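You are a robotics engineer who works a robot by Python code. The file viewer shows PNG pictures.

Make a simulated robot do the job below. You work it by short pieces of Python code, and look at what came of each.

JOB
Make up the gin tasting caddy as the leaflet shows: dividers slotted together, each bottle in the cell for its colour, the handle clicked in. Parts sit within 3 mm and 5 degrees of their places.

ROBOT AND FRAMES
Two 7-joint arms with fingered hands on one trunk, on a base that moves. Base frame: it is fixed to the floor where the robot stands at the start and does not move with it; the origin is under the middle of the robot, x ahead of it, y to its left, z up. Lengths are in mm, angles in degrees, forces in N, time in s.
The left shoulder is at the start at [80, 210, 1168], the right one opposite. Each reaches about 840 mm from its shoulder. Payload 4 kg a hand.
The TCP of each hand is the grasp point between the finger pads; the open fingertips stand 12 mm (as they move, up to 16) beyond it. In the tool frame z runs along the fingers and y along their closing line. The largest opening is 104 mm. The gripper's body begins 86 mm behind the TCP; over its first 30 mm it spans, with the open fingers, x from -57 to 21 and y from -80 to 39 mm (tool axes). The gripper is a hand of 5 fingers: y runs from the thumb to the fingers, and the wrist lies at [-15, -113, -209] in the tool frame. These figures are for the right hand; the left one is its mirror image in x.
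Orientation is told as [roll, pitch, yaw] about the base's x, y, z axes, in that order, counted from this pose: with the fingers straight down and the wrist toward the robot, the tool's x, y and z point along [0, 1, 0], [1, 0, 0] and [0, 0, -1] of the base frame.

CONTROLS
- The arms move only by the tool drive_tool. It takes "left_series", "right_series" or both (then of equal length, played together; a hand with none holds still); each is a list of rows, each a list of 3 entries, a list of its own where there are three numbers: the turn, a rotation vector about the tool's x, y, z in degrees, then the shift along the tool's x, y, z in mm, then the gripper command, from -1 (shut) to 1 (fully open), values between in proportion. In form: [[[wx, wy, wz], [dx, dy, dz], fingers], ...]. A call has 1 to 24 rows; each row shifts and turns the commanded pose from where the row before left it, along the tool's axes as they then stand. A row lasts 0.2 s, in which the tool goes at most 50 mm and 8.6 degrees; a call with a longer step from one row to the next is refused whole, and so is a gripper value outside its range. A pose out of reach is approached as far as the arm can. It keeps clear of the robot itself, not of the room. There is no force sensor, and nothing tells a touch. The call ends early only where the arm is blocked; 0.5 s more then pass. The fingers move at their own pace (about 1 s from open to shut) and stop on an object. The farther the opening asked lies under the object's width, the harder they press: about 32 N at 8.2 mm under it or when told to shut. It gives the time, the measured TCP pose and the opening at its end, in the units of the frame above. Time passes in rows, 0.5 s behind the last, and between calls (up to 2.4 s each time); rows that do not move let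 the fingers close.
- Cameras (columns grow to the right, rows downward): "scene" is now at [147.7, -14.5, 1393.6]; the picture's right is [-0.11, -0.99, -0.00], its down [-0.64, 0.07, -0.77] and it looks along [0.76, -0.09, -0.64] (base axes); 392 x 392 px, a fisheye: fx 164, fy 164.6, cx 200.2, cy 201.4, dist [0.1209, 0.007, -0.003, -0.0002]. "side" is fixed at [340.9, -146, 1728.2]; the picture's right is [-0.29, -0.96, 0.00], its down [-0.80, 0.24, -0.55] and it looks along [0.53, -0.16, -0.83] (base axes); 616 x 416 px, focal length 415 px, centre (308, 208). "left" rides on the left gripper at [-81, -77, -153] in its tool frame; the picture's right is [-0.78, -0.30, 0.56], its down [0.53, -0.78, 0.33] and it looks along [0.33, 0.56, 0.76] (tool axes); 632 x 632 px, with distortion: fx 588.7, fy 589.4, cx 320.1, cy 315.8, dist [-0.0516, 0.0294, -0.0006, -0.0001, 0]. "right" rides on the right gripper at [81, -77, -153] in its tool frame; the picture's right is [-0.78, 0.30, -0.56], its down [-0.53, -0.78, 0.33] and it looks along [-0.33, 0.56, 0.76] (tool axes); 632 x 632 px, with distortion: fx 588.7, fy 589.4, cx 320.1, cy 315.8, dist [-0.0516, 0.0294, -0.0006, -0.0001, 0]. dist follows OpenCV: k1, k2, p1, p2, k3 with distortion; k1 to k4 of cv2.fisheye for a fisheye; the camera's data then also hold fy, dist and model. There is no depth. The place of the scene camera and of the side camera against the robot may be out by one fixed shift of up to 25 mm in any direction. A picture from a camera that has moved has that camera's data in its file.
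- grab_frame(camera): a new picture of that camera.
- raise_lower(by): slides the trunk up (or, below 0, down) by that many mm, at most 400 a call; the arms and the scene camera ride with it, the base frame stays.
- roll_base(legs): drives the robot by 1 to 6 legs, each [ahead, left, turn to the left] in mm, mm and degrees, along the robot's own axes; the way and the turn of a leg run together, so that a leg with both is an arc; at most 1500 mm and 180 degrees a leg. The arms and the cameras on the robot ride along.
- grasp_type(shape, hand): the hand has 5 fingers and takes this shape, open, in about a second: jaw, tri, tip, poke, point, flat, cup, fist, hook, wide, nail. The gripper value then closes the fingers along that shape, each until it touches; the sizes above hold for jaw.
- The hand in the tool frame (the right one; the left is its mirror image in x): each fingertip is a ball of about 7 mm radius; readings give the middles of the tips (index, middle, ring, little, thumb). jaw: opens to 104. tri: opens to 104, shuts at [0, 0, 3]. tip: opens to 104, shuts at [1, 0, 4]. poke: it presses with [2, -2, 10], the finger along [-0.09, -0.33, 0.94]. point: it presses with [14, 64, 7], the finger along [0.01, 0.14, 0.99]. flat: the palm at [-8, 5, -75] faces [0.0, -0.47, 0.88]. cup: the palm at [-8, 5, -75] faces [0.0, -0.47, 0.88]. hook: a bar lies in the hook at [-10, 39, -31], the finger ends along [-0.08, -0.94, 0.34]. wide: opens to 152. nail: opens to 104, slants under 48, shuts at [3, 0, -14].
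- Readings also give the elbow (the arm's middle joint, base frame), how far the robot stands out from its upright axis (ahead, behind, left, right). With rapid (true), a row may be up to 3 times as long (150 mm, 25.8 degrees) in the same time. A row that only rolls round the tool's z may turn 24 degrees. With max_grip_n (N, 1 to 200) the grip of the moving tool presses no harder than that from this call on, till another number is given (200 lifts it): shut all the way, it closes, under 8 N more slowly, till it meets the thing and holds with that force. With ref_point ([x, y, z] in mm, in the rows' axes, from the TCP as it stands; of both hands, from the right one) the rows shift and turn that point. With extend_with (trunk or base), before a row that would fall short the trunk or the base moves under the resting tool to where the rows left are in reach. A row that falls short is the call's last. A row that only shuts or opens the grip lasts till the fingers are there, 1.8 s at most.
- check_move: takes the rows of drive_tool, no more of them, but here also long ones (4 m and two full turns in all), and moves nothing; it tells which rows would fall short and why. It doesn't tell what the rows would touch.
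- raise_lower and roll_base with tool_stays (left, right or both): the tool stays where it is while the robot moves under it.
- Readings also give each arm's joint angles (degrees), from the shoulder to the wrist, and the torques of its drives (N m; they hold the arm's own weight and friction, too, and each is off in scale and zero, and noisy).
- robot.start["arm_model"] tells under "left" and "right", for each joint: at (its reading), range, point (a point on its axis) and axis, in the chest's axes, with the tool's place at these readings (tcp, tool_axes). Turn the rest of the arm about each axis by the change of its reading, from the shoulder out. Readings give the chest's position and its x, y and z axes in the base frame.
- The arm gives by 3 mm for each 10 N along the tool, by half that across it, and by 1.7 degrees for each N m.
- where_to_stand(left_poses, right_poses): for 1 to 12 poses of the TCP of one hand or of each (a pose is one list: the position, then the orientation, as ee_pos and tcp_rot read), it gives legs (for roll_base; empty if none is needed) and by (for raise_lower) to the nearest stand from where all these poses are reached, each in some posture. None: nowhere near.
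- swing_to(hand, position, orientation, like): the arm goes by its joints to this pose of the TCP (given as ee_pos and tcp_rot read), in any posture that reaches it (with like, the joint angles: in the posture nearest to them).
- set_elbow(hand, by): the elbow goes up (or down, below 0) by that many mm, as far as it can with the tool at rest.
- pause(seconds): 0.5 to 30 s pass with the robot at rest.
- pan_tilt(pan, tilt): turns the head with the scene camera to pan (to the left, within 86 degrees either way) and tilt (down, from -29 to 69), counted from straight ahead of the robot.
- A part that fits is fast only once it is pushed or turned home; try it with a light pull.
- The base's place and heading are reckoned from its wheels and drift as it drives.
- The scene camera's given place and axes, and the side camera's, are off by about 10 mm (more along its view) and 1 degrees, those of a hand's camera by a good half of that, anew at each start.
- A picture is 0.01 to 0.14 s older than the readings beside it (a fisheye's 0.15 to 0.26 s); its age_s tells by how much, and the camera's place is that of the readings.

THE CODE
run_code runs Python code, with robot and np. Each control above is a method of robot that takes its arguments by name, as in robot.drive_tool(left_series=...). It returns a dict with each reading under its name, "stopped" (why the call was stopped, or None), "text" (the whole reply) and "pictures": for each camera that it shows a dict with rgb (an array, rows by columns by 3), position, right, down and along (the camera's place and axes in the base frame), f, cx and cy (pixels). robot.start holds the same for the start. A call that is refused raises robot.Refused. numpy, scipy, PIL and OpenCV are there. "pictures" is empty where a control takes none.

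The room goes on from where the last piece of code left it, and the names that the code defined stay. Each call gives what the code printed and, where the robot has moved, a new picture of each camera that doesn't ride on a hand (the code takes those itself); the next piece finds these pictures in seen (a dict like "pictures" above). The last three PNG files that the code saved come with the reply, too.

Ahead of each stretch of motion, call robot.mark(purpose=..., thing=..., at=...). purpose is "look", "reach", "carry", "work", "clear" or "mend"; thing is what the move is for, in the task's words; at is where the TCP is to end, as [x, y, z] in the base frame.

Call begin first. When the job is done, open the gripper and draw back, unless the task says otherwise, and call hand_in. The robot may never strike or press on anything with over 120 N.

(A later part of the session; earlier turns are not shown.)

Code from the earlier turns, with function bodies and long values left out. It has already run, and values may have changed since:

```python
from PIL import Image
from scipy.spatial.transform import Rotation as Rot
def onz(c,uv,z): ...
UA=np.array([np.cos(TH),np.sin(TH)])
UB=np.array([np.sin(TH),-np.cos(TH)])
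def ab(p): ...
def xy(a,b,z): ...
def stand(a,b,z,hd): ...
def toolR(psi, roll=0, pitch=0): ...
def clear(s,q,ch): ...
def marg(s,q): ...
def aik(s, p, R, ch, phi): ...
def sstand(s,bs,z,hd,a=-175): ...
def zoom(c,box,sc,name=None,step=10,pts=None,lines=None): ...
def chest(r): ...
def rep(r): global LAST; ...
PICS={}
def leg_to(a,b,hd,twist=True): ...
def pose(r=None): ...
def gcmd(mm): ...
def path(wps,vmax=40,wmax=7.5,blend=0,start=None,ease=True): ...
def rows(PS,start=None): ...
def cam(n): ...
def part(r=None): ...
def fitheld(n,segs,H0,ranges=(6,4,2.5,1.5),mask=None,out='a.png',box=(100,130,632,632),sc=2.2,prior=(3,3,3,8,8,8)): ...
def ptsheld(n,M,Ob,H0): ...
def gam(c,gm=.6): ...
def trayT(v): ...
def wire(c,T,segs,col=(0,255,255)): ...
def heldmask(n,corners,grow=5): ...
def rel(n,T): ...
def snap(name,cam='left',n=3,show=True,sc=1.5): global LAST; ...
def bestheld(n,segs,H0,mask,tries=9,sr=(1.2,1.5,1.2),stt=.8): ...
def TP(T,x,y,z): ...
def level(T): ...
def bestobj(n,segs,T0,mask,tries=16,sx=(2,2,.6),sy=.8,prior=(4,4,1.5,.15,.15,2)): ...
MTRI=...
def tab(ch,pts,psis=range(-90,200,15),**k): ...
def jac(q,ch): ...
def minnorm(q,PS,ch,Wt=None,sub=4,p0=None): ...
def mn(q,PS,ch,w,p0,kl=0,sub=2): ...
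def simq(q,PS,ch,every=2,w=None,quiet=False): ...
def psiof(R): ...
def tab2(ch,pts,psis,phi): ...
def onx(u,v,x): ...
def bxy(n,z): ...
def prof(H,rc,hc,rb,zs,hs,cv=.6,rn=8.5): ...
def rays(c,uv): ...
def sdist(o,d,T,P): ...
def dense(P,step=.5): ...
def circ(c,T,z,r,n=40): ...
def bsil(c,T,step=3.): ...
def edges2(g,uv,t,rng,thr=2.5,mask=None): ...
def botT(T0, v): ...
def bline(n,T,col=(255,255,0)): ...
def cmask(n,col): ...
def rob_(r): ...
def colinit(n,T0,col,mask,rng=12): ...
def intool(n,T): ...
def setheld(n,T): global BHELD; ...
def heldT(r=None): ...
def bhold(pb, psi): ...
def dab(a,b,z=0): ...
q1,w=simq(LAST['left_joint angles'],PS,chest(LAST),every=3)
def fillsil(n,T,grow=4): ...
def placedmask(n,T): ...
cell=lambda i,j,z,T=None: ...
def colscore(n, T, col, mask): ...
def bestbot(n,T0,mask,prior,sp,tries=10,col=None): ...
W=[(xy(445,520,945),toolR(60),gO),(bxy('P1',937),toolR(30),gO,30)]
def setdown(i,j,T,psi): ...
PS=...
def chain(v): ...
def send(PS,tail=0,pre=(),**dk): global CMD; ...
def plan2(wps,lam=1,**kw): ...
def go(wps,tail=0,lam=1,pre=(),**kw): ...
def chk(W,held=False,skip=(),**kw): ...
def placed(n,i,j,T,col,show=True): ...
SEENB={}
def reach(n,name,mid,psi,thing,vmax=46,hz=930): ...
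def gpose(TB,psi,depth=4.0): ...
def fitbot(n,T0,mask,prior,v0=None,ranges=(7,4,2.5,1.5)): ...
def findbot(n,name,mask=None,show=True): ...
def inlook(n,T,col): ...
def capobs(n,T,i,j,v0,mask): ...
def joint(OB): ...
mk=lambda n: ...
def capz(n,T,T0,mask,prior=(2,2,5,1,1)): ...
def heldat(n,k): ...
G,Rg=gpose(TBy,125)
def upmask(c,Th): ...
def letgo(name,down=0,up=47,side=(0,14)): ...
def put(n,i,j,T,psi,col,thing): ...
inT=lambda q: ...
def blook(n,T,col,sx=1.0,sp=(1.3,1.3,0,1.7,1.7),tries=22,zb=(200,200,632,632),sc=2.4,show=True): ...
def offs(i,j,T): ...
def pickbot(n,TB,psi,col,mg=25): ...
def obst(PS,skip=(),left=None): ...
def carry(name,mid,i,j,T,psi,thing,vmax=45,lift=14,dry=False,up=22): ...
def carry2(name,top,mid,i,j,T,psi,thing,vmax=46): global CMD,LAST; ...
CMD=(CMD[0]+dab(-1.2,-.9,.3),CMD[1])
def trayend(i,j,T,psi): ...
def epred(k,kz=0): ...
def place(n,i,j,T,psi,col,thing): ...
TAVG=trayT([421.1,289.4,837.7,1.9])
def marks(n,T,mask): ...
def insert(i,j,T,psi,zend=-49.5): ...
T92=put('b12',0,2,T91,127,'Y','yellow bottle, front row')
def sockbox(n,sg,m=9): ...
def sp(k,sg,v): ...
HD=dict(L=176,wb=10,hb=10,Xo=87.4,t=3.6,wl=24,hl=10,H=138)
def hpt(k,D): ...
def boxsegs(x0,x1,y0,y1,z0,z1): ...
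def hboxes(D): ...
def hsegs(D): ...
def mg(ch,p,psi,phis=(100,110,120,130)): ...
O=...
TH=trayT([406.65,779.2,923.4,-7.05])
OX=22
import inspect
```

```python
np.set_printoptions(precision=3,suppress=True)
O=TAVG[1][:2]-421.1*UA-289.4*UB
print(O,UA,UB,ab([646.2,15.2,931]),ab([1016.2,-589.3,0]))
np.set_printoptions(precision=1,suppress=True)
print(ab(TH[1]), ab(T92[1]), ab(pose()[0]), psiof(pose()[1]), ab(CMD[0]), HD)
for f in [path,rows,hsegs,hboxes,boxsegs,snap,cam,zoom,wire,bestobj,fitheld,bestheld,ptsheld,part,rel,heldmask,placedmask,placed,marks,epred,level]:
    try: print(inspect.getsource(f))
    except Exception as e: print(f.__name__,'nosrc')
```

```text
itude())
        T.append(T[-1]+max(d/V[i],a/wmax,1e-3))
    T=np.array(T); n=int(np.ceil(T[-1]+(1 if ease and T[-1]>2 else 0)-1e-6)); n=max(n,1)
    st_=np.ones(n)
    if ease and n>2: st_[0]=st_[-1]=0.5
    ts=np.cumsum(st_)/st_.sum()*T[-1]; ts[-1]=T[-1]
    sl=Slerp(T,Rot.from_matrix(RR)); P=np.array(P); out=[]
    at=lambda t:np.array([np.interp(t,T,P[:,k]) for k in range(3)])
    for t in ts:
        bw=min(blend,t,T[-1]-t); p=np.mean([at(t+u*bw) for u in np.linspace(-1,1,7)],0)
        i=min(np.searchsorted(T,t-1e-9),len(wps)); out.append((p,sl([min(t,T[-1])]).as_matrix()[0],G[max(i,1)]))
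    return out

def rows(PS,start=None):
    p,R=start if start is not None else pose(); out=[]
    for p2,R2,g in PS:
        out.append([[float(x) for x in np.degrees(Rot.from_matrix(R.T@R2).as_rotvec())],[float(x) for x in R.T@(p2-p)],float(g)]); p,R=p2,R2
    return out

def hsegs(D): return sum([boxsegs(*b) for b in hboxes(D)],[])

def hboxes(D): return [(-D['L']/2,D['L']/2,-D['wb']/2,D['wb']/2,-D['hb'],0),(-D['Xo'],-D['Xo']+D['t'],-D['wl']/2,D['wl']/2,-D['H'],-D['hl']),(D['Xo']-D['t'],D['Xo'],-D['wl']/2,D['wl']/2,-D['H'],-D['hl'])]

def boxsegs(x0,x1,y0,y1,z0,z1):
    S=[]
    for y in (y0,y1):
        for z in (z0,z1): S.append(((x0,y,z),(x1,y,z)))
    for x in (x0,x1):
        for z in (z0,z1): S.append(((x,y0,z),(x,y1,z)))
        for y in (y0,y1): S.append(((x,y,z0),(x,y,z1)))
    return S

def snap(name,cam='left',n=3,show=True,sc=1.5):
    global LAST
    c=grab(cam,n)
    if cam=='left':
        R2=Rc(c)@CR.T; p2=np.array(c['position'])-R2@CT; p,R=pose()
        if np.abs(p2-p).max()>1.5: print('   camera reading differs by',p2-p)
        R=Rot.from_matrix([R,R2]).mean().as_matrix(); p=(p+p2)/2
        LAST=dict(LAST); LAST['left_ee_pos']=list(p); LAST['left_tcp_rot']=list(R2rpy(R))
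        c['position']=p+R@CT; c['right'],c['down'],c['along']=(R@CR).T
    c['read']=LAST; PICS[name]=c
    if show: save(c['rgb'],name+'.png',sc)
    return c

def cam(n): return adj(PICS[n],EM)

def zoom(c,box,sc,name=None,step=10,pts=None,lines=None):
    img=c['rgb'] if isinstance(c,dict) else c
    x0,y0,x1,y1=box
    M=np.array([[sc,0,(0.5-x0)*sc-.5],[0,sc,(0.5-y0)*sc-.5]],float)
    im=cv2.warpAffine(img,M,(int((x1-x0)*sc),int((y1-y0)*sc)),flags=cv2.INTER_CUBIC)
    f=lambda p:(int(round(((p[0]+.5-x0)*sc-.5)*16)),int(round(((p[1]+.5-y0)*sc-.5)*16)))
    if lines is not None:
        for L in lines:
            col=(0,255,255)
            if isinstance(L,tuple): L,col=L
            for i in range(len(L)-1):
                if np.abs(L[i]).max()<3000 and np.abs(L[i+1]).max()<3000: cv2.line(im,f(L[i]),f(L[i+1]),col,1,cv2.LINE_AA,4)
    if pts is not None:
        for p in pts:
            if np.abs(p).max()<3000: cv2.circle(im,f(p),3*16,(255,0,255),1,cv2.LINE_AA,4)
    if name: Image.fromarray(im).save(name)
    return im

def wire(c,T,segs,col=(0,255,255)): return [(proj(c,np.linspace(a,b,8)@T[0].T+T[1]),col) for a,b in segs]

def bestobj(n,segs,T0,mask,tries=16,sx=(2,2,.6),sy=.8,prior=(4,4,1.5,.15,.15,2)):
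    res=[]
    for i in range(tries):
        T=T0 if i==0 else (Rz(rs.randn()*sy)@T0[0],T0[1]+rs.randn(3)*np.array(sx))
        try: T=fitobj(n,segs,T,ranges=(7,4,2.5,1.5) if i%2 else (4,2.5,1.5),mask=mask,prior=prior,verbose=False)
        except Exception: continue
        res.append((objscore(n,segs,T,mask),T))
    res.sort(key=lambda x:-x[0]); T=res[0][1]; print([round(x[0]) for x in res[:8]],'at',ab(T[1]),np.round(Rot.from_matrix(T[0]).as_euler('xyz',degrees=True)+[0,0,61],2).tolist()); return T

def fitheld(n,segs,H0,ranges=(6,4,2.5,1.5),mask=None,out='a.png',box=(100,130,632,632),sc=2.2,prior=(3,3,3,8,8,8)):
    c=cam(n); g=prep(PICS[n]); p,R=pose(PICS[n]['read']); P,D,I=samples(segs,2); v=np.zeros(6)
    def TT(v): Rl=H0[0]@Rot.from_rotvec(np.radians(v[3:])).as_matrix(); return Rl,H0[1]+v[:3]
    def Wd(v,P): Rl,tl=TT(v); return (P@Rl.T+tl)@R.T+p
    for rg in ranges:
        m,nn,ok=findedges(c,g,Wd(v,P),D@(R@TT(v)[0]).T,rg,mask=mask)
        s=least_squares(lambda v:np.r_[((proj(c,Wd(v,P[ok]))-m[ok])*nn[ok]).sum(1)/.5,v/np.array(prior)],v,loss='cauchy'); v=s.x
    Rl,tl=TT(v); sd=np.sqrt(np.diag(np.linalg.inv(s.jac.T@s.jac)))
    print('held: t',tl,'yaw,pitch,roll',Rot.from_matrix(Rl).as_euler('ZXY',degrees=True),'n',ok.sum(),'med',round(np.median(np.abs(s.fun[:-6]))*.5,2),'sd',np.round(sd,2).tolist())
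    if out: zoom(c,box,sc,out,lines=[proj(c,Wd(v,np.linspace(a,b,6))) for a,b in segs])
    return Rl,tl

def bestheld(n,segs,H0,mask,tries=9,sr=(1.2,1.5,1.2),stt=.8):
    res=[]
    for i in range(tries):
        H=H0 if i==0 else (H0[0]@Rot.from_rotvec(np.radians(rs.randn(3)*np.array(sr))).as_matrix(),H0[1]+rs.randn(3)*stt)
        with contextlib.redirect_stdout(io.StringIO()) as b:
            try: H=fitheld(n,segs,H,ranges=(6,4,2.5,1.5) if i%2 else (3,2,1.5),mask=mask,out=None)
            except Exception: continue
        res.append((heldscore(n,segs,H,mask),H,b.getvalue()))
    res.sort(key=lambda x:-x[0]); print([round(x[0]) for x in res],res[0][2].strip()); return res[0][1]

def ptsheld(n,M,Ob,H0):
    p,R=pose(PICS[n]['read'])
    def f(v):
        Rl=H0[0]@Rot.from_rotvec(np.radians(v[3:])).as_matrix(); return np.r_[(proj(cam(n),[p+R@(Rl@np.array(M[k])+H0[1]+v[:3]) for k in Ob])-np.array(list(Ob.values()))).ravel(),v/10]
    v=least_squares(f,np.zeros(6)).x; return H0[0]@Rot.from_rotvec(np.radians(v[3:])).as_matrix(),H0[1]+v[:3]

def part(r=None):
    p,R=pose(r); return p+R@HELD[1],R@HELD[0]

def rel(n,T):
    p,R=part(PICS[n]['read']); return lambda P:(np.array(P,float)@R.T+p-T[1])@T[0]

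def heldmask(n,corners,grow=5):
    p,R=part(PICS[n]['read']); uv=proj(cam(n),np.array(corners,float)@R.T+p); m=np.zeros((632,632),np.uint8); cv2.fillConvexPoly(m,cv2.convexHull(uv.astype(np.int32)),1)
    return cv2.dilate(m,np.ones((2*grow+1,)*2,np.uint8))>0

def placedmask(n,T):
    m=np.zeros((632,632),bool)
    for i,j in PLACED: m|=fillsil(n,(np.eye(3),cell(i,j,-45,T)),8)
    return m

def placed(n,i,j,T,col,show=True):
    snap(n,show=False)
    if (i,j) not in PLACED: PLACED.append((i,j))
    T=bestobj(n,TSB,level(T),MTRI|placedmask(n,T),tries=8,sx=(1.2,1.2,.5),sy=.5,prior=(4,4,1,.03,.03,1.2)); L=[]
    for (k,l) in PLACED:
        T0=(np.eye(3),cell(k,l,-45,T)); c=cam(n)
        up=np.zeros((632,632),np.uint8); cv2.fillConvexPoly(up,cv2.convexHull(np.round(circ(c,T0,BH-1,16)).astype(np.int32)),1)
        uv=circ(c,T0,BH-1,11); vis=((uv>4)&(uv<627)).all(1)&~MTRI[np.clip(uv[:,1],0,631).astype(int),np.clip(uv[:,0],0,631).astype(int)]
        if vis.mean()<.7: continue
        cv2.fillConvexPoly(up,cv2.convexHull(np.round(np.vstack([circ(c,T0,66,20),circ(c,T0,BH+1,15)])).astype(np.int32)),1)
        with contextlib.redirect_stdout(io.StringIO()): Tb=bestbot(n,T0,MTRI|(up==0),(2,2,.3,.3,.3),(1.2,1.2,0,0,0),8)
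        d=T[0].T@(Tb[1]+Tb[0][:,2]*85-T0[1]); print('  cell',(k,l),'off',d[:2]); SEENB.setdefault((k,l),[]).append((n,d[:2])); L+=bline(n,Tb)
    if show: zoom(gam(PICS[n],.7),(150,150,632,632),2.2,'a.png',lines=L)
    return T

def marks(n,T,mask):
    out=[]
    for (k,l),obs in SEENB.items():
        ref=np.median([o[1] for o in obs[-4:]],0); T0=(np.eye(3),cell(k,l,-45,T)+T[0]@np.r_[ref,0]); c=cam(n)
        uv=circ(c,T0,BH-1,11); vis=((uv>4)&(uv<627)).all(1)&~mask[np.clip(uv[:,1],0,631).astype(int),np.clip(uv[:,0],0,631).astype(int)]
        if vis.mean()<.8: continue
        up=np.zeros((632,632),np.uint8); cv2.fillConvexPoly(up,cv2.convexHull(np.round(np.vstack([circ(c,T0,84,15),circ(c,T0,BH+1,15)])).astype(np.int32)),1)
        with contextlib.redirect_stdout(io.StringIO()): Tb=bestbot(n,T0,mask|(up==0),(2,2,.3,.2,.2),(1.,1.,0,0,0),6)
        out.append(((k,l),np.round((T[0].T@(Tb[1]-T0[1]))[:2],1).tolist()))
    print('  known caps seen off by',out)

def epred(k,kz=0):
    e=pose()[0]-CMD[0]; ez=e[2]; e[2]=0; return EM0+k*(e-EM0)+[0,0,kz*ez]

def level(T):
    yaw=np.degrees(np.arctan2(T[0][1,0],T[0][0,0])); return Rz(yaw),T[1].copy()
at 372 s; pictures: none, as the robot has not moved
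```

```python
print(O,ab([646.2,15.2,931]),ab([1016.2,-589.3,0]))
print(ab(TH[1]), ab(T92[1]), ab(pose()[0]), psiof(pose()[1]), ab(CMD[0]), HD)
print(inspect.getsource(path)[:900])
Rg=TH[0]@np.diag([1.,-1,-1]); G=TP(TH,-22,0,-4.5)-Rg@np.array([0,0,3.2])
print('G',ab(G),psiof(Rg), 'tool x dir',ab(G+Rg[:,0]*100)-ab(G),'tool y',ab(G+Rg[:,1]*100)-ab(G))
W=[(xy(400,400,938),toolR(130),gcmd(32)),(xy(408,630,950),toolR(155),gcmd(32)),(G+dab(0,-35,42),toolR(170),gcmd(32)),(G+[0,0,34],Rg,gcmd(32))]
PS=plan2(W); print(len(PS))
q1,w=simq(LAST['left_joint angles'],PS,chest(LAST),every=1); print(w)
print(robot.check_move(left_series=rows(PS,CMD))['text'])
```

```text
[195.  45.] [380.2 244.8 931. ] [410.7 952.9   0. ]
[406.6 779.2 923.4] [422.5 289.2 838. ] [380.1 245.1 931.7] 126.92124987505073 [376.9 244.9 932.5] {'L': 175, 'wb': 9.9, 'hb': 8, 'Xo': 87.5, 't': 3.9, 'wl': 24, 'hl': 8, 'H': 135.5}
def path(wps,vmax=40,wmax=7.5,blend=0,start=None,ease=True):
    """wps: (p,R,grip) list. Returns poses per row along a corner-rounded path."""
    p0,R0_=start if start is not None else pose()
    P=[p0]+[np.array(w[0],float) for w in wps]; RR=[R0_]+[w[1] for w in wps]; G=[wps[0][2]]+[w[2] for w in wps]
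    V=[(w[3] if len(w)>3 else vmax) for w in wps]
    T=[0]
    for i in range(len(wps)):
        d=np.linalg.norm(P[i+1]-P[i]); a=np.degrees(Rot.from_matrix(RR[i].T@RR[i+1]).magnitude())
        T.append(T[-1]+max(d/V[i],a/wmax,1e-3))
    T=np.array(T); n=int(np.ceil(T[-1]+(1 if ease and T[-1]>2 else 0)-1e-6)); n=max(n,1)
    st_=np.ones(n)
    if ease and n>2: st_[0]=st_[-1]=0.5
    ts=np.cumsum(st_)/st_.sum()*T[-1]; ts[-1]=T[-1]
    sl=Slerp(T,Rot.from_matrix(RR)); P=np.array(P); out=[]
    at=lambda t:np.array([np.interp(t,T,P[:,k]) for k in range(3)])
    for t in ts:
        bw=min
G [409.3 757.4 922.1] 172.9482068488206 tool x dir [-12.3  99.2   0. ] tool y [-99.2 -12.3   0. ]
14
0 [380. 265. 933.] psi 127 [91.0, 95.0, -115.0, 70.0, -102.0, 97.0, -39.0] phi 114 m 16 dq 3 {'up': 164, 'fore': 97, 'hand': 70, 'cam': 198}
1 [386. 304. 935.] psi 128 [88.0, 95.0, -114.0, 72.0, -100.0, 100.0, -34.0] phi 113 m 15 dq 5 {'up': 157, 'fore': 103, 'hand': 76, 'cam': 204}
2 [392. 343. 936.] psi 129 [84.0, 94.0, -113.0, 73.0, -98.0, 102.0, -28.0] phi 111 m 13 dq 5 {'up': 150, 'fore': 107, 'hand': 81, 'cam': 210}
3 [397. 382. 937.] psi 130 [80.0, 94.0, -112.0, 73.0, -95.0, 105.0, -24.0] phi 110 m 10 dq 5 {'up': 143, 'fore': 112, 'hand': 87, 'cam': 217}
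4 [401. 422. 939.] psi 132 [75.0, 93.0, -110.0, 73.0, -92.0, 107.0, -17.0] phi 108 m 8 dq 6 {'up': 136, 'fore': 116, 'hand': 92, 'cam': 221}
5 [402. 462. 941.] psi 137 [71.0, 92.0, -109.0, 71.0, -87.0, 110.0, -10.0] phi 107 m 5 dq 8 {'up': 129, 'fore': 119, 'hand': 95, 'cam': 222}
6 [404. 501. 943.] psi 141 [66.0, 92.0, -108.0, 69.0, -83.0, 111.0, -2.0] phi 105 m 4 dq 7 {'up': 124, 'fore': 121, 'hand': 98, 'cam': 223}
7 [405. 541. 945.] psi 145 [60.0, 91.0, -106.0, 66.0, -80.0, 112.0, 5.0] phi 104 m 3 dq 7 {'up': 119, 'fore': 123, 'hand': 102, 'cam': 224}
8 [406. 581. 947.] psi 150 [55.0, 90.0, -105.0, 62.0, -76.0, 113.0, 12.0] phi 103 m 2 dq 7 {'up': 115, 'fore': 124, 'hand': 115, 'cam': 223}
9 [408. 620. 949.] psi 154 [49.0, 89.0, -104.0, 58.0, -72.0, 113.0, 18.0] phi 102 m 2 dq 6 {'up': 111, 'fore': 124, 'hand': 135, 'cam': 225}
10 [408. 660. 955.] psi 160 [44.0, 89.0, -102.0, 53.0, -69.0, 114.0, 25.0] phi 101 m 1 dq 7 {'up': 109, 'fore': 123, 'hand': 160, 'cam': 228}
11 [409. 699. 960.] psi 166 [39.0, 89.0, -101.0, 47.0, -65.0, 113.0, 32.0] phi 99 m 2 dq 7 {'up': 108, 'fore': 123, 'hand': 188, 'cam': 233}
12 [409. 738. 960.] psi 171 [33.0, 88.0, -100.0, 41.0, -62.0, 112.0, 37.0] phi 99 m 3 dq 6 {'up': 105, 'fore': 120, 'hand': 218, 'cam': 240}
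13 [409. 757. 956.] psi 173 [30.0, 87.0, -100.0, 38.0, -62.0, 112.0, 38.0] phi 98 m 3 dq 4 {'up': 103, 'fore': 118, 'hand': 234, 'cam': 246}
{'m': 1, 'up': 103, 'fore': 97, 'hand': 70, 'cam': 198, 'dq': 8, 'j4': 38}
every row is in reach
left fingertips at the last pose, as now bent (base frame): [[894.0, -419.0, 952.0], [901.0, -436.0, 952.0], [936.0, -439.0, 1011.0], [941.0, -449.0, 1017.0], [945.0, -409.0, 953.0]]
at 372 s; pictures: scene, side
```

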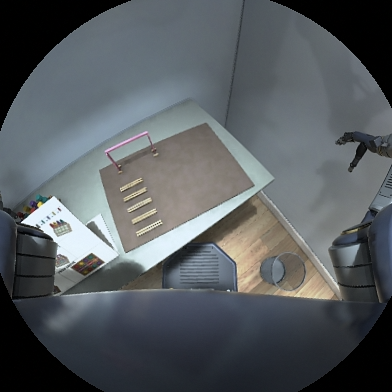

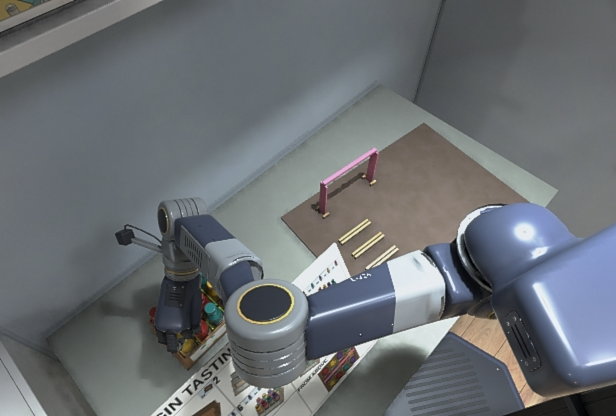

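```python
s=robot.grab_frame(camera='side')['pictures']['side']
Image.fromarray(s['rgb']).resize((1232,832),Image.BICUBIC).save('a.png')
s2=robot.grab_frame(camera='scene')['pictures']['scene']
Image.fromarray(s2['rgb']).resize((980,980),Image.BICUBIC).save('b.png')
```

```text
at 372 s; pictures: a.png, b.png
```

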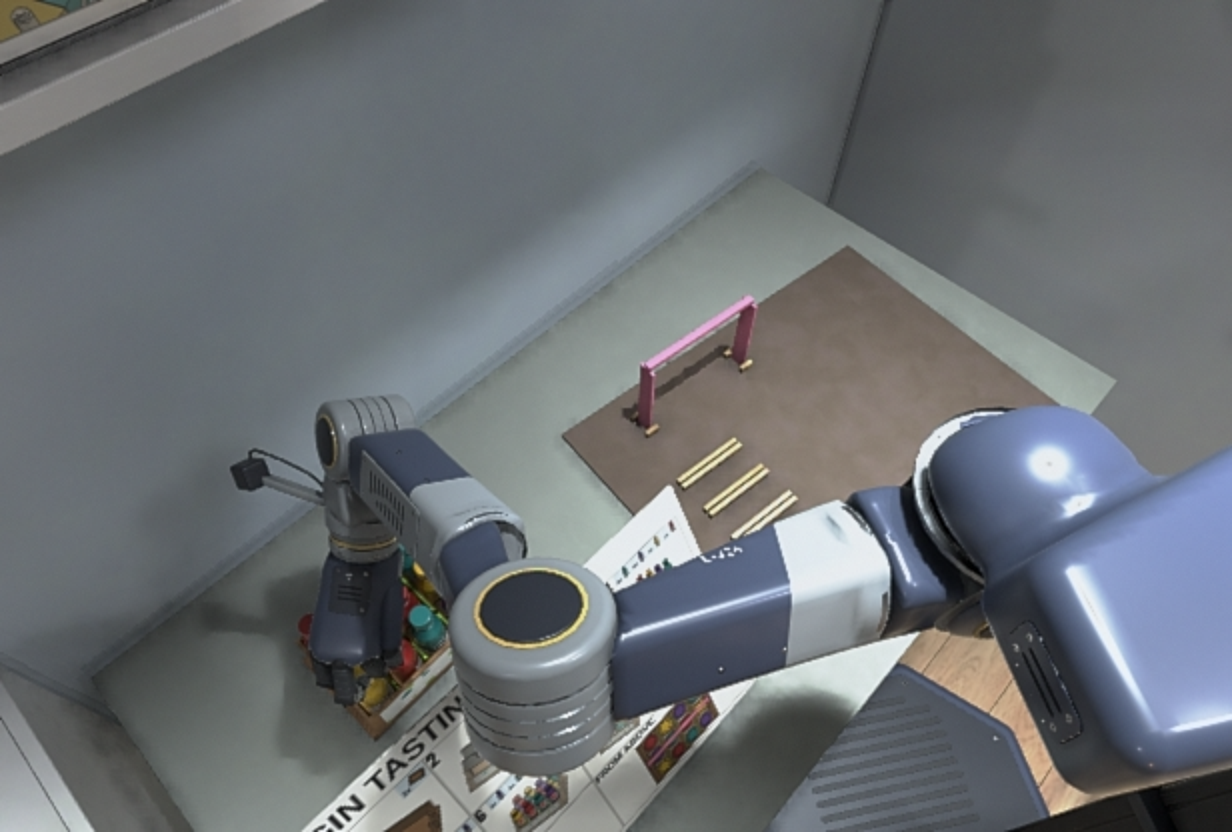

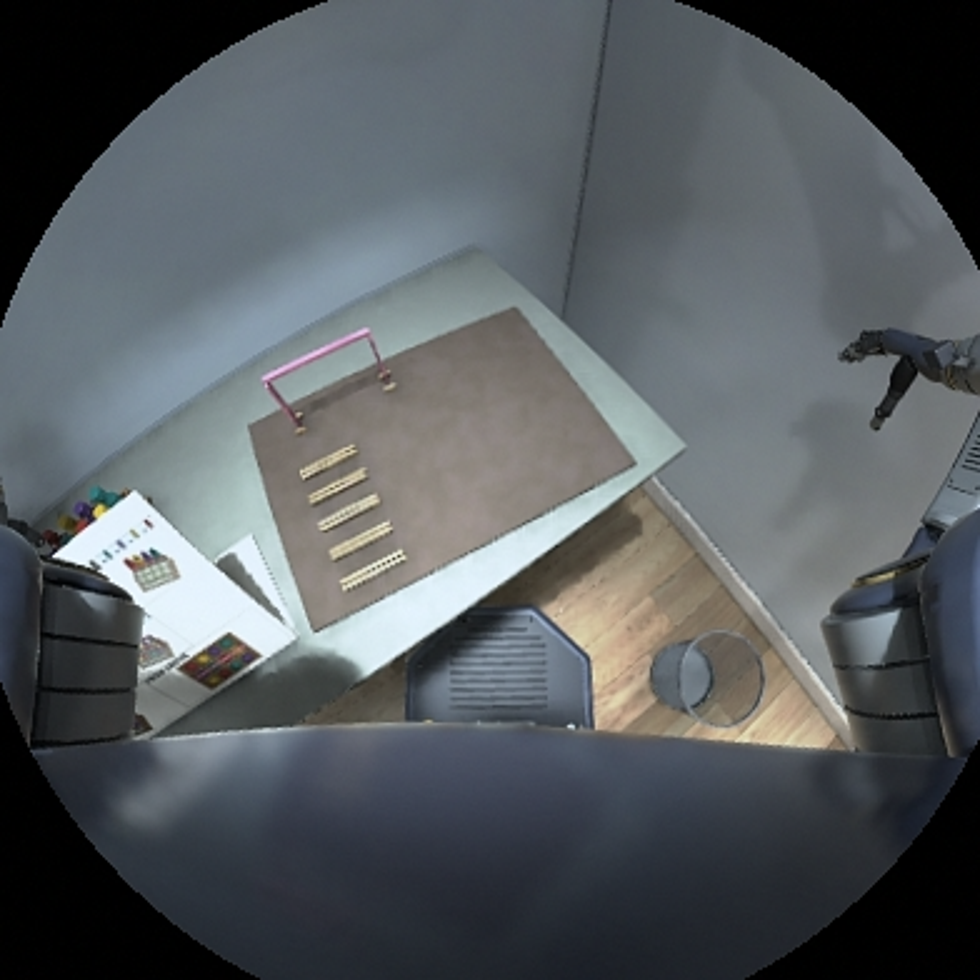

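```python
for W in [[(xy(392,400,938),toolR(128),gcmd(32)),(xy(395,630,946),toolR(148),gcmd(32)),(G+dab(0,-35,38),toolR(167),gcmd(32)),(G+[0,0,32],Rg,gcmd(32))],
          [(xy(388,400,938),toolR(128),gcmd(32)),(xy(392,620,946),toolR(150,0,5),gcmd(32)),(G+dab(0,-35,38),toolR(168,0,2),gcmd(32)),(G+[0,0,32],Rg,gcmd(32))],
          [(xy(388,400,938),toolR(128),gcmd(32)),(xy(392,620,946),toolR(150,0,-5),gcmd(32)),(G+dab(0,-35,38),toolR(168,0,-2),gcmd(32)),(G+[0,0,32],Rg,gcmd(32))]]:
    chk(W)
```

```text
15 rows; every row is in reach {'m': 2, 'up': 102, 'fore': 97, 'hand': 69, 'cam': 197, 'dq': 7, 'j4': 38} {}
14 rows; every row is in reach {'m': 3, 'up': 101, 'fore': 97, 'hand': 68, 'cam': 196, 'dq': 10, 'j4': 38} {}
14 rows; every row is in reach {'m': -2, 'up': 103, 'fore': 97, 'hand': 68, 'cam': 196, 'dq': 7, 'j4': 38} {}
at 372 s; pictures: scene, side
```

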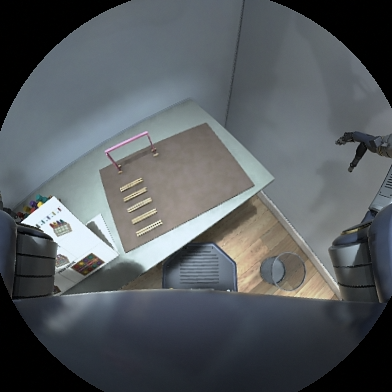

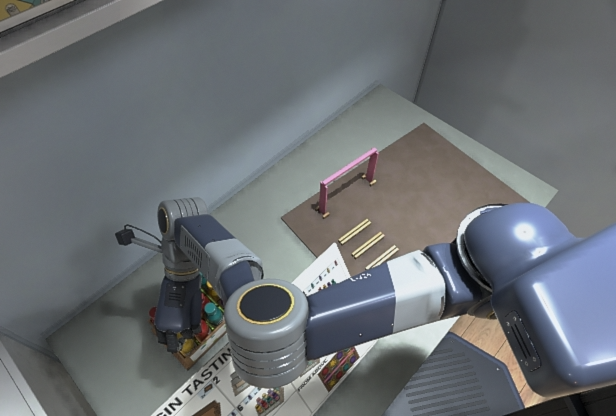

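```python
for uv in [(46,338),(377,82),(558,190),(200,220)]:
    print(uv, ab(onz(s,uv,785)) if np.ndim(onz(s,uv,785))==1 else [ab(x) for x in onz(s,uv,785)])
W=[(xy(392,400,938),toolR(128),gcmd(32)),(xy(396,625,946),toolR(149,0,2),gcmd(32)),(G+dab(0,-35,38),toolR(168,0,1),gcmd(32)),(G+[0,0,32],Rg,gcmd(32))]
PS=plan2(W); print(max(ab(p+R@np.array([-81,-77,-153.]))[0] for p,R,g in PS), max(ab(p+R@np.array([15,-113,-209.]))[0] for p,R,g in PS))
chk(W)
```

```text
(46, 338) [647.7  21.1 785. ]
(377, 82) [ 656.2 1216.2  785. ]
(558, 190) [   6.9 1214.9  785. ]
(200, 220) [648.  456.2 785. ]
503.6976209564757 519.6513944274602
14 rows; every row is in reach {'m': 3, 'up': 101, 'fore': 97, 'hand': 69, 'cam': 197, 'dq': 8, 'j4': 38} {}
at 372 s; pictures: scene, side
```

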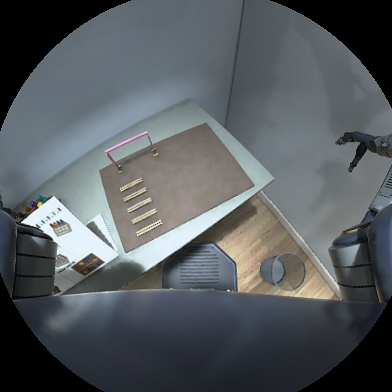

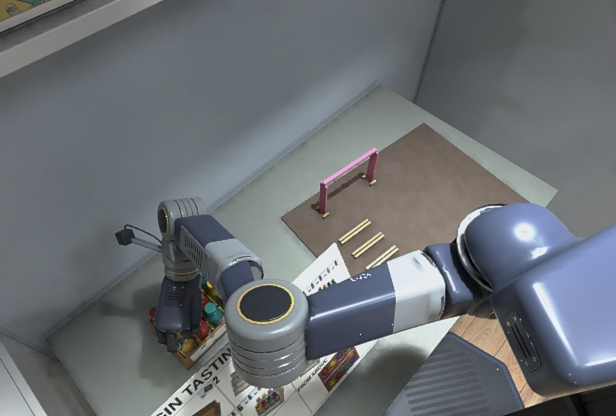

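```python
robot.mark(purpose='reach',thing='handle',at=[float(x) for x in G])
r=go(W,tail=0,blend=1.0)
snap('h0',show=False)
zoom(gam(PICS['h0'],.7),(0,0,632,632),1.7,'a.png',lines=wire(cam('h0'),TH,hsegs(HD)));
```

```text
t 375.5 stopped: None | tcp [ 921.8 -418.1  952.5] ab [411.2 757.4 952.5] rot [0.1, 0.1, -158.0] open 32.8
   q [  29.9   90.1 -109.2   38.4  -53.3  108.5   36.2] phi 108 {'up': 118, 'fore': 136, 'hand': 233, 'cam': 245} chest [-169.1  694.3 1222.5] base [378.8, -641.1, -6.0]
   rows 14 meas-cmd ab [ 1.8  0.  -1.6] [-0.06, -0.13, 0.05]
at 376 s; pictures: scene, side, a.png
```

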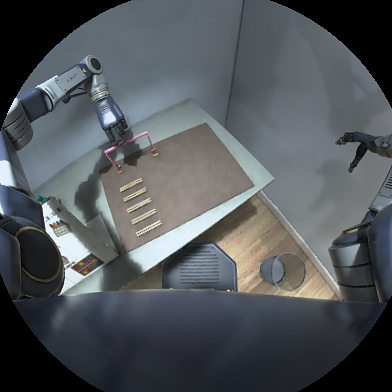

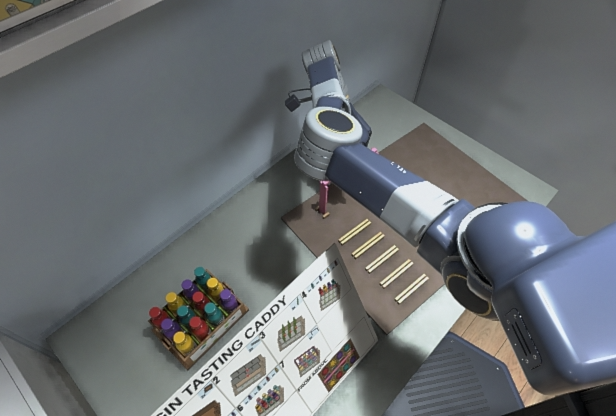

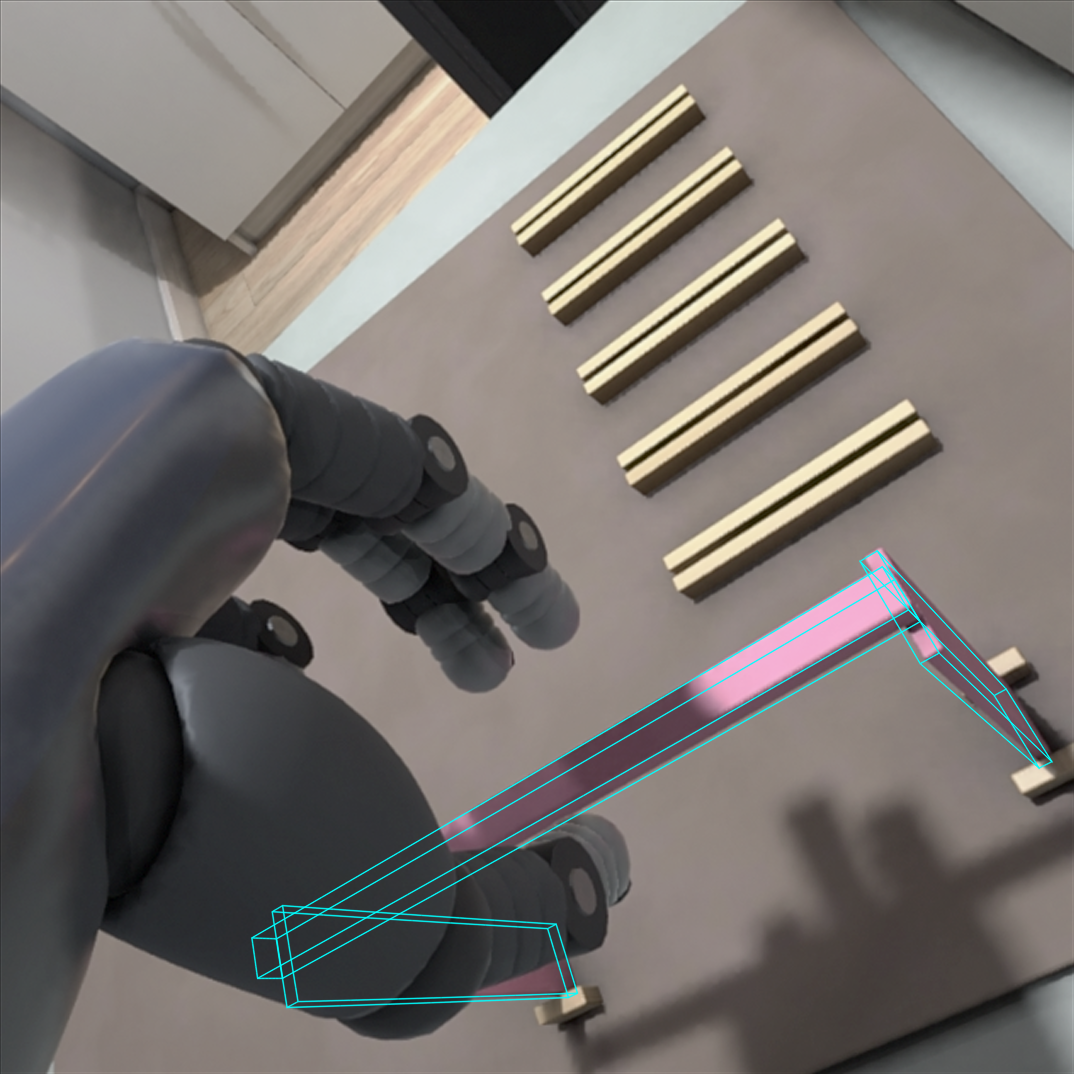

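```python
HS=hsegs(HD)
TH1=bestobj('h0',HS,TH,MTRI,tries=10,sx=(1,1,.4),sy=.4,prior=(3,3,.7,.1,.1,1.))
print(ab(TH1[1])-ab(TH[1]))
im=gam(PICS['h0'],.7)
zoom(im,(430,300,632,500),5,'a.png',lines=wire(cam('h0'),TH1,HS));
zoom(im,(430,300,632,500),5,'b.png');
zoom(im,(230,450,430,632),5,'c.png',lines=wire(cam('h0'),TH1,HS));
```

```text
[289, 287, 286, 284, 281, 274, 274, 268] at [406.2 778.2 922.4] [-0.04, 0.01, -6.85]
[-0.4 -1.  -1. ]
at 376 s; pictures: a.png, b.png, c.png
```

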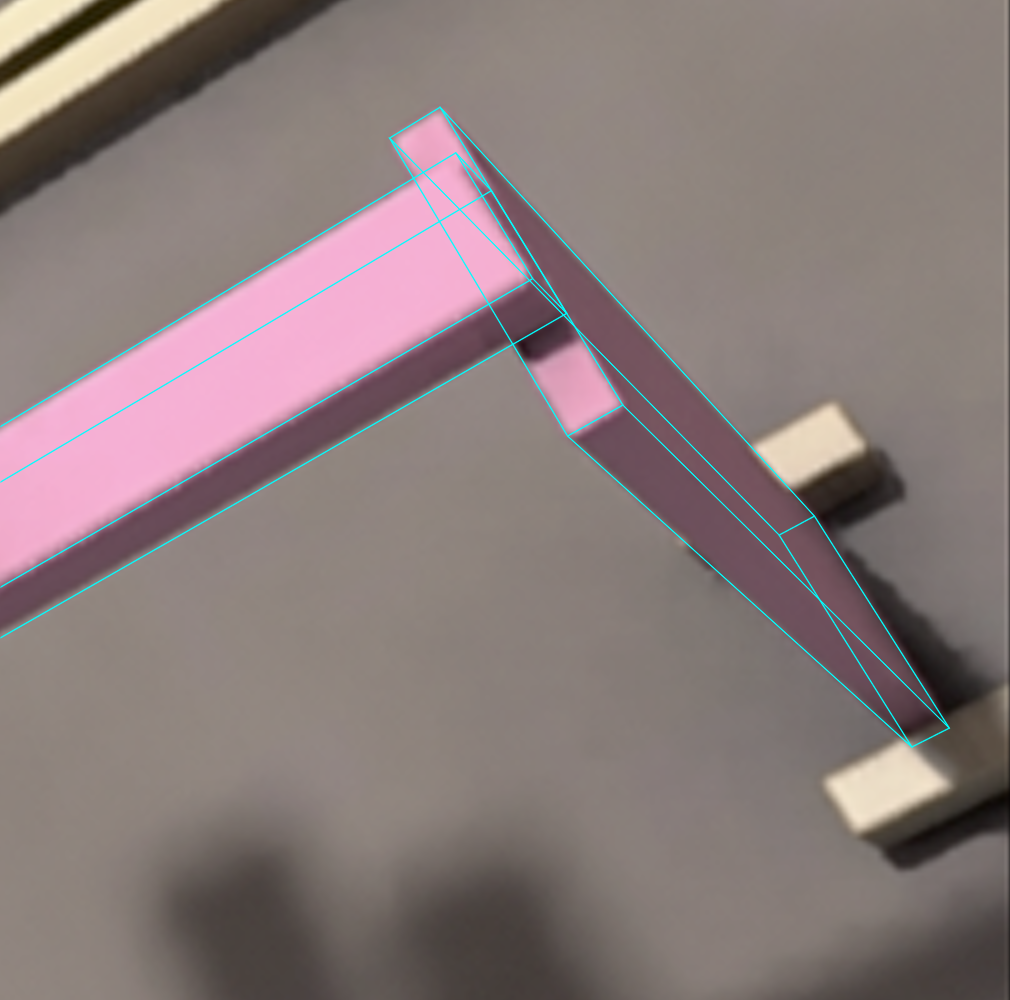

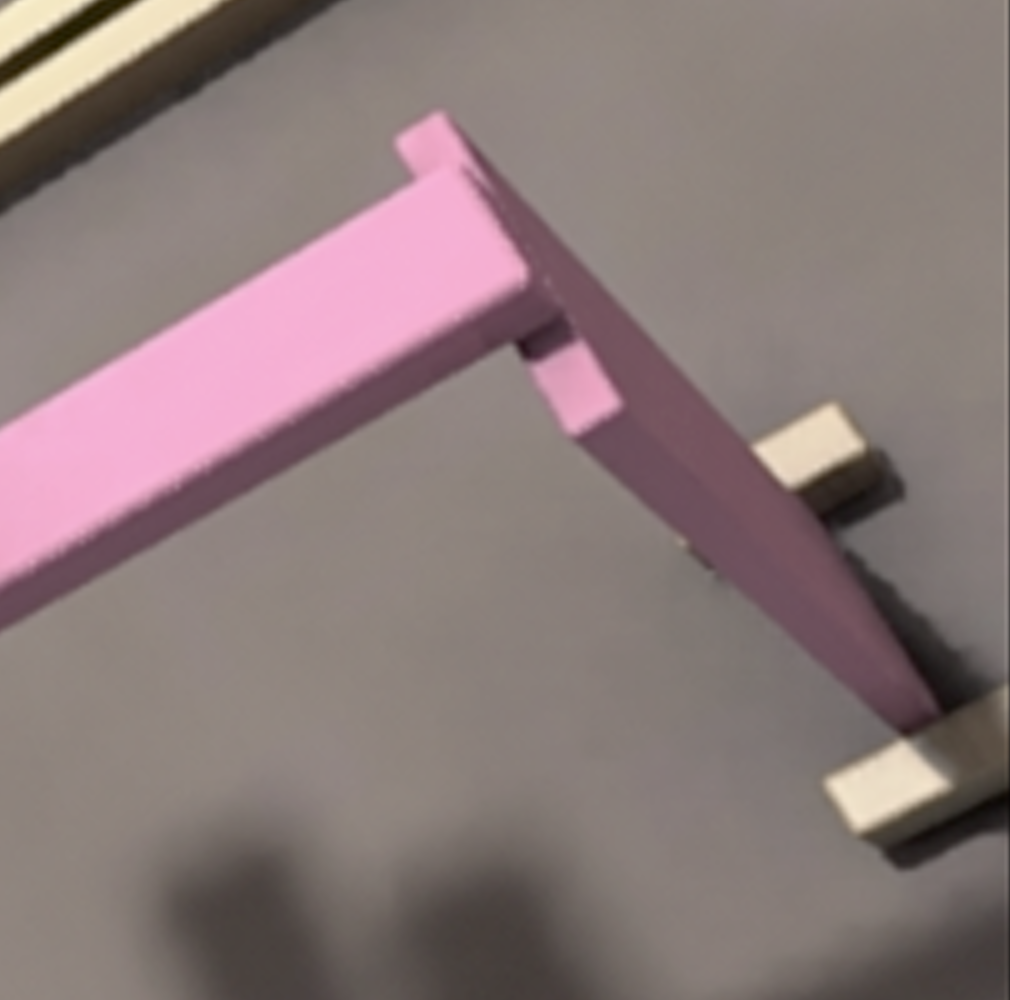

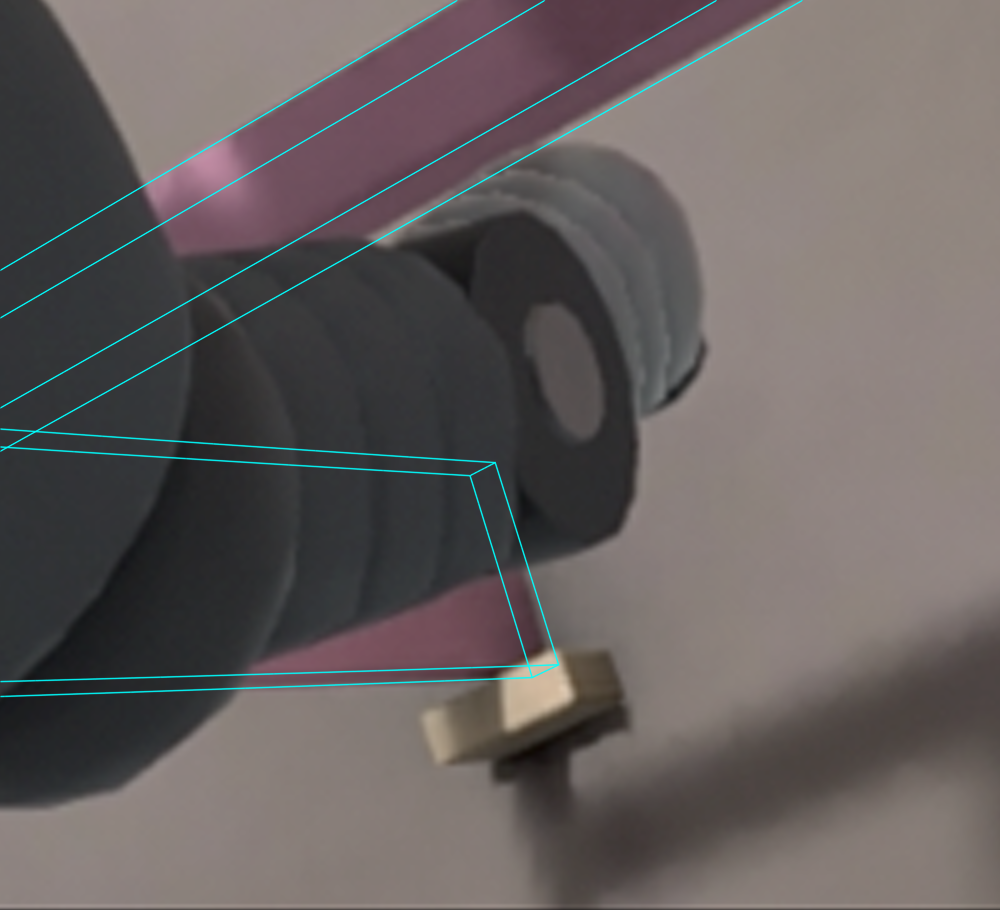

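```python
TH1=(level(TH1)[0],np.r_[TH1[1][:2],922.7])
Rg=TH1[0]@np.diag([1.,-1,-1]); G=TP(TH1,-22,0,-4.5)-Rg@np.array([0,0,3.2])
print(ab(G))
r=go([(G,Rg,gcmd(28),14)],lam=0.2)
print('off from G (tool)',Rg.T@(pose()[0]-G))
snap('h1',show=False)
zoom(gam(PICS['h1'],.7),(0,0,632,632),1.7,'a.png',lines=wire(cam('h1'),TH1,HS));
print(LAST['text'][:1500])
```

```text
[408.8 756.4 921.4]
t 376.6 stopped: None | tcp [ 918.2 -418.3  921.8] ab [407.9 755.8 921.8] rot [0.1, 0.0, -158.1] open 27.4
   q [  29.7   87.  -110.2   37.8  -54.7  105.9   35. ] phi 108 {'up': 105, 'fore': 121, 'hand': 233, 'cam': 238} chest [-169.   694.2 1222.5] base [378.8, -641.1, -6.0]
   rows 4 meas-cmd ab [ 0.7 -0.5 -0.8] [-0.09, -0.04, -0.25]
off from G (tool) [-0.4  1.  -0.4]
clock: 376.6
left_ee_pos: [918.2, -418.3, 921.8]
left_tcp_rot: [0.1, 0.0, -158.1]
left_opening: 27.4
left_shape: tri
left_fingertips: [[-9.3, 21.2, 3.2], [9.3, 20.9, 4.6], [25.2, -7.4, -54.8], [36.6, -8.6, -61.5], [-0.1, -21.6, 3.1]]
left_joint angles: [29.7, 87.0, -110.2, 37.8, -54.7, 105.9, 35.0]
left_joint torques: [0.56, 15.4, 2.42, -0.66, 0.52, 0.72, 0.08]
left_elbow: [749.0, -303.4, 1215.2]
right_ee_pos: [750.6, -1220.7, 974.7]
right_tcp_rot: [0.1, 0.1, -6.1]
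right_opening: 103.7
right_shape: jaw
right_fingertips: [[5.7, 57.9, 3.4], [-10.9, 58.8, 3.8], [-27.7, 58.9, 0.1], [-42.8, 57.2, -19.3], [-0.7, -59.2, 2.0]]
right_joint angles: [79.7, 48.0, -37.0, 85.4, 51.9, -90.6, -28.4]
right_joint torques: [-1.79, 16.88, 2.08, 3.4, 0.63, 0.43, -0.01]
right_elbow: [440.4, -1073.0, 1011.7]
left joints allow a turn about the tool's z of: [140.0, -110.0]
trunk travel left (down, up): [-598.0, 242.0]
robot x, y, heading: [378.8, -641.1, -6.0]
stands out: [668.0, 270.0, 443.0, 598.0]
chest position: [383.7, -644.1, 1222.5]
chest axes: [[0.9944, -0.1058, -0.0027], [0.1058, 0.9944, 0.0005], [0.0026, -0.0008, 1.0]]
head pan, tilt: [0.0, 68.7]
at 377 s; pictures: scene, side, a.png
```

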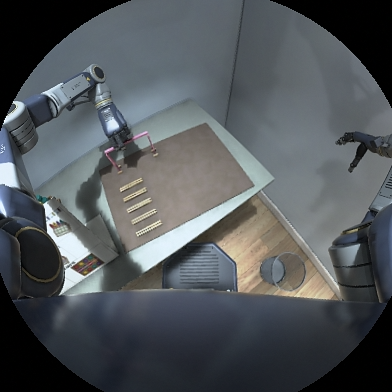

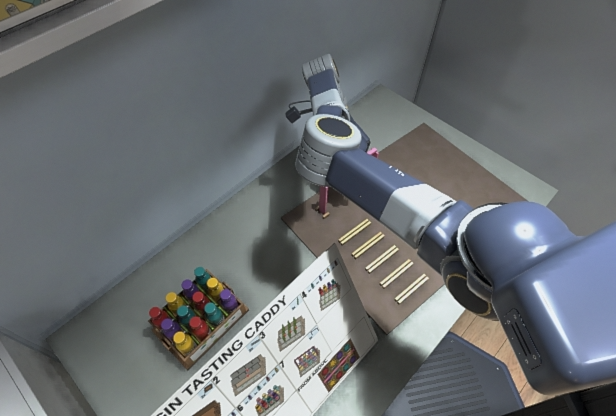

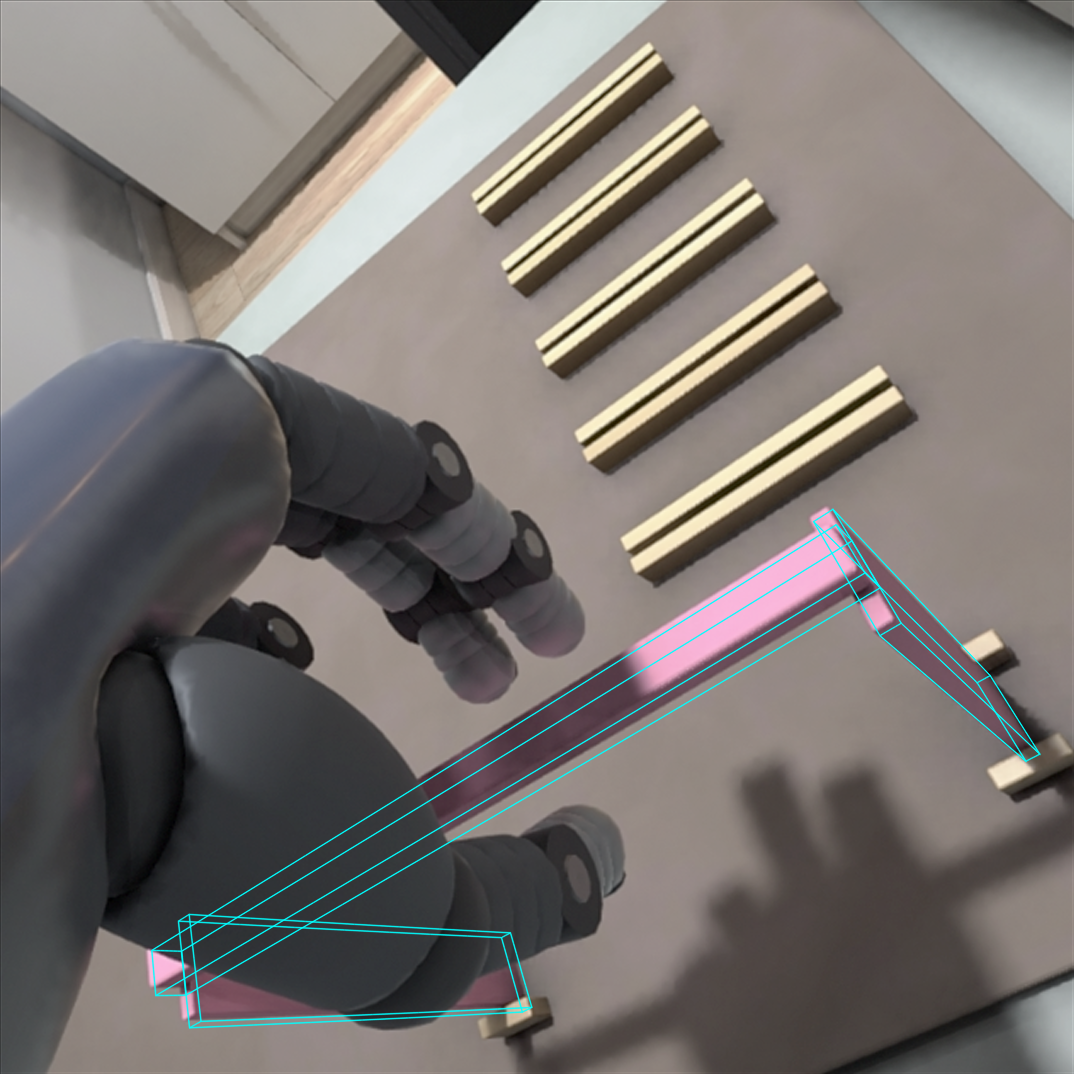

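```python
TH2=bestobj('h1',HS,TH1,MTRI,tries=12,sx=(1,1,.4),sy=.4,prior=(3,3,.7,.1,.1,1.))
p,R=pose(); print('handle in tool',R.T@(TH2[1]-p),Rot.from_matrix(R.T@TH2[0]@np.diag([1.,-1,-1])).as_rotvec(degrees=True))
print('bar at grip',R.T@(TP(TH2,-22,0,-4)-p))
zoom(gam(PICS['h1'],.7),(60,280,632,632),2,'a.png',lines=wire(cam('h1'),TH2,HS));
```

```text
[303, 302, 300, 300, 299, 296, 286, 281] at [404.3 778.7 921.9] [-0.02, -0.0, -6.91]
handle in tool [23.1  0.6  0.7] [-0.  -0.1 -0.2]
bar at grip [1.1 0.7 4.7]
at 377 s; pictures: a.png
```

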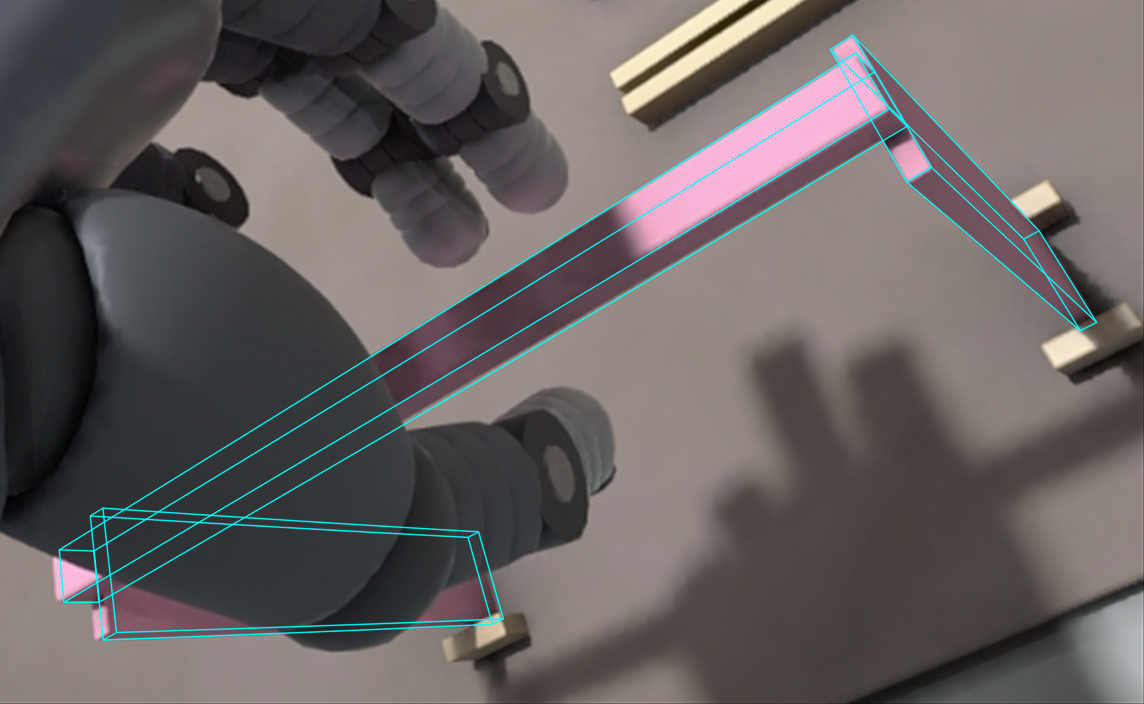

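```python
GH=gcmd(2.5)
r=send([],pre=[GH],max_grip_n=40)
print(r['left_fingertips'])
snap('h2',show=False)
p,R=pose(); H0=(R.T@TH2[0],R.T@(TH2[1]-p))
zoom(gam(PICS['h2'],.7),(0,200,632,632),1.8,'a.png',lines=wire(cam('h2'),TH2,HS));
```

```text
t 377.9 stopped: None | tcp [ 918.2 -418.1  921.8] ab [408.  755.7 921.8] rot [0.0, 0.0, -158.0] open 6.6
   q [  29.7   87.  -110.2   37.8  -54.7  105.8   35. ] phi 108 {'up': 105, 'fore': 121, 'hand': 233, 'cam': 238} chest [-169.   694.2 1222.5] base [378.8, -641.1, -6.0]
   rows 1 meas-cmd ab [ 0.8 -0.7 -0.8] [0.0, -0.0, -0.15]
[[-8.1, 8.7, 4.0], [8.5, 8.8, 2.7], [25.1, -7.1, -56.8], [35.9, -8.4, -63.0], [0.3, -10.9, 2.3]]
   camera reading differs by [-0.1 -0.2  1.5]
at 378 s; pictures: scene, side, a.png
```

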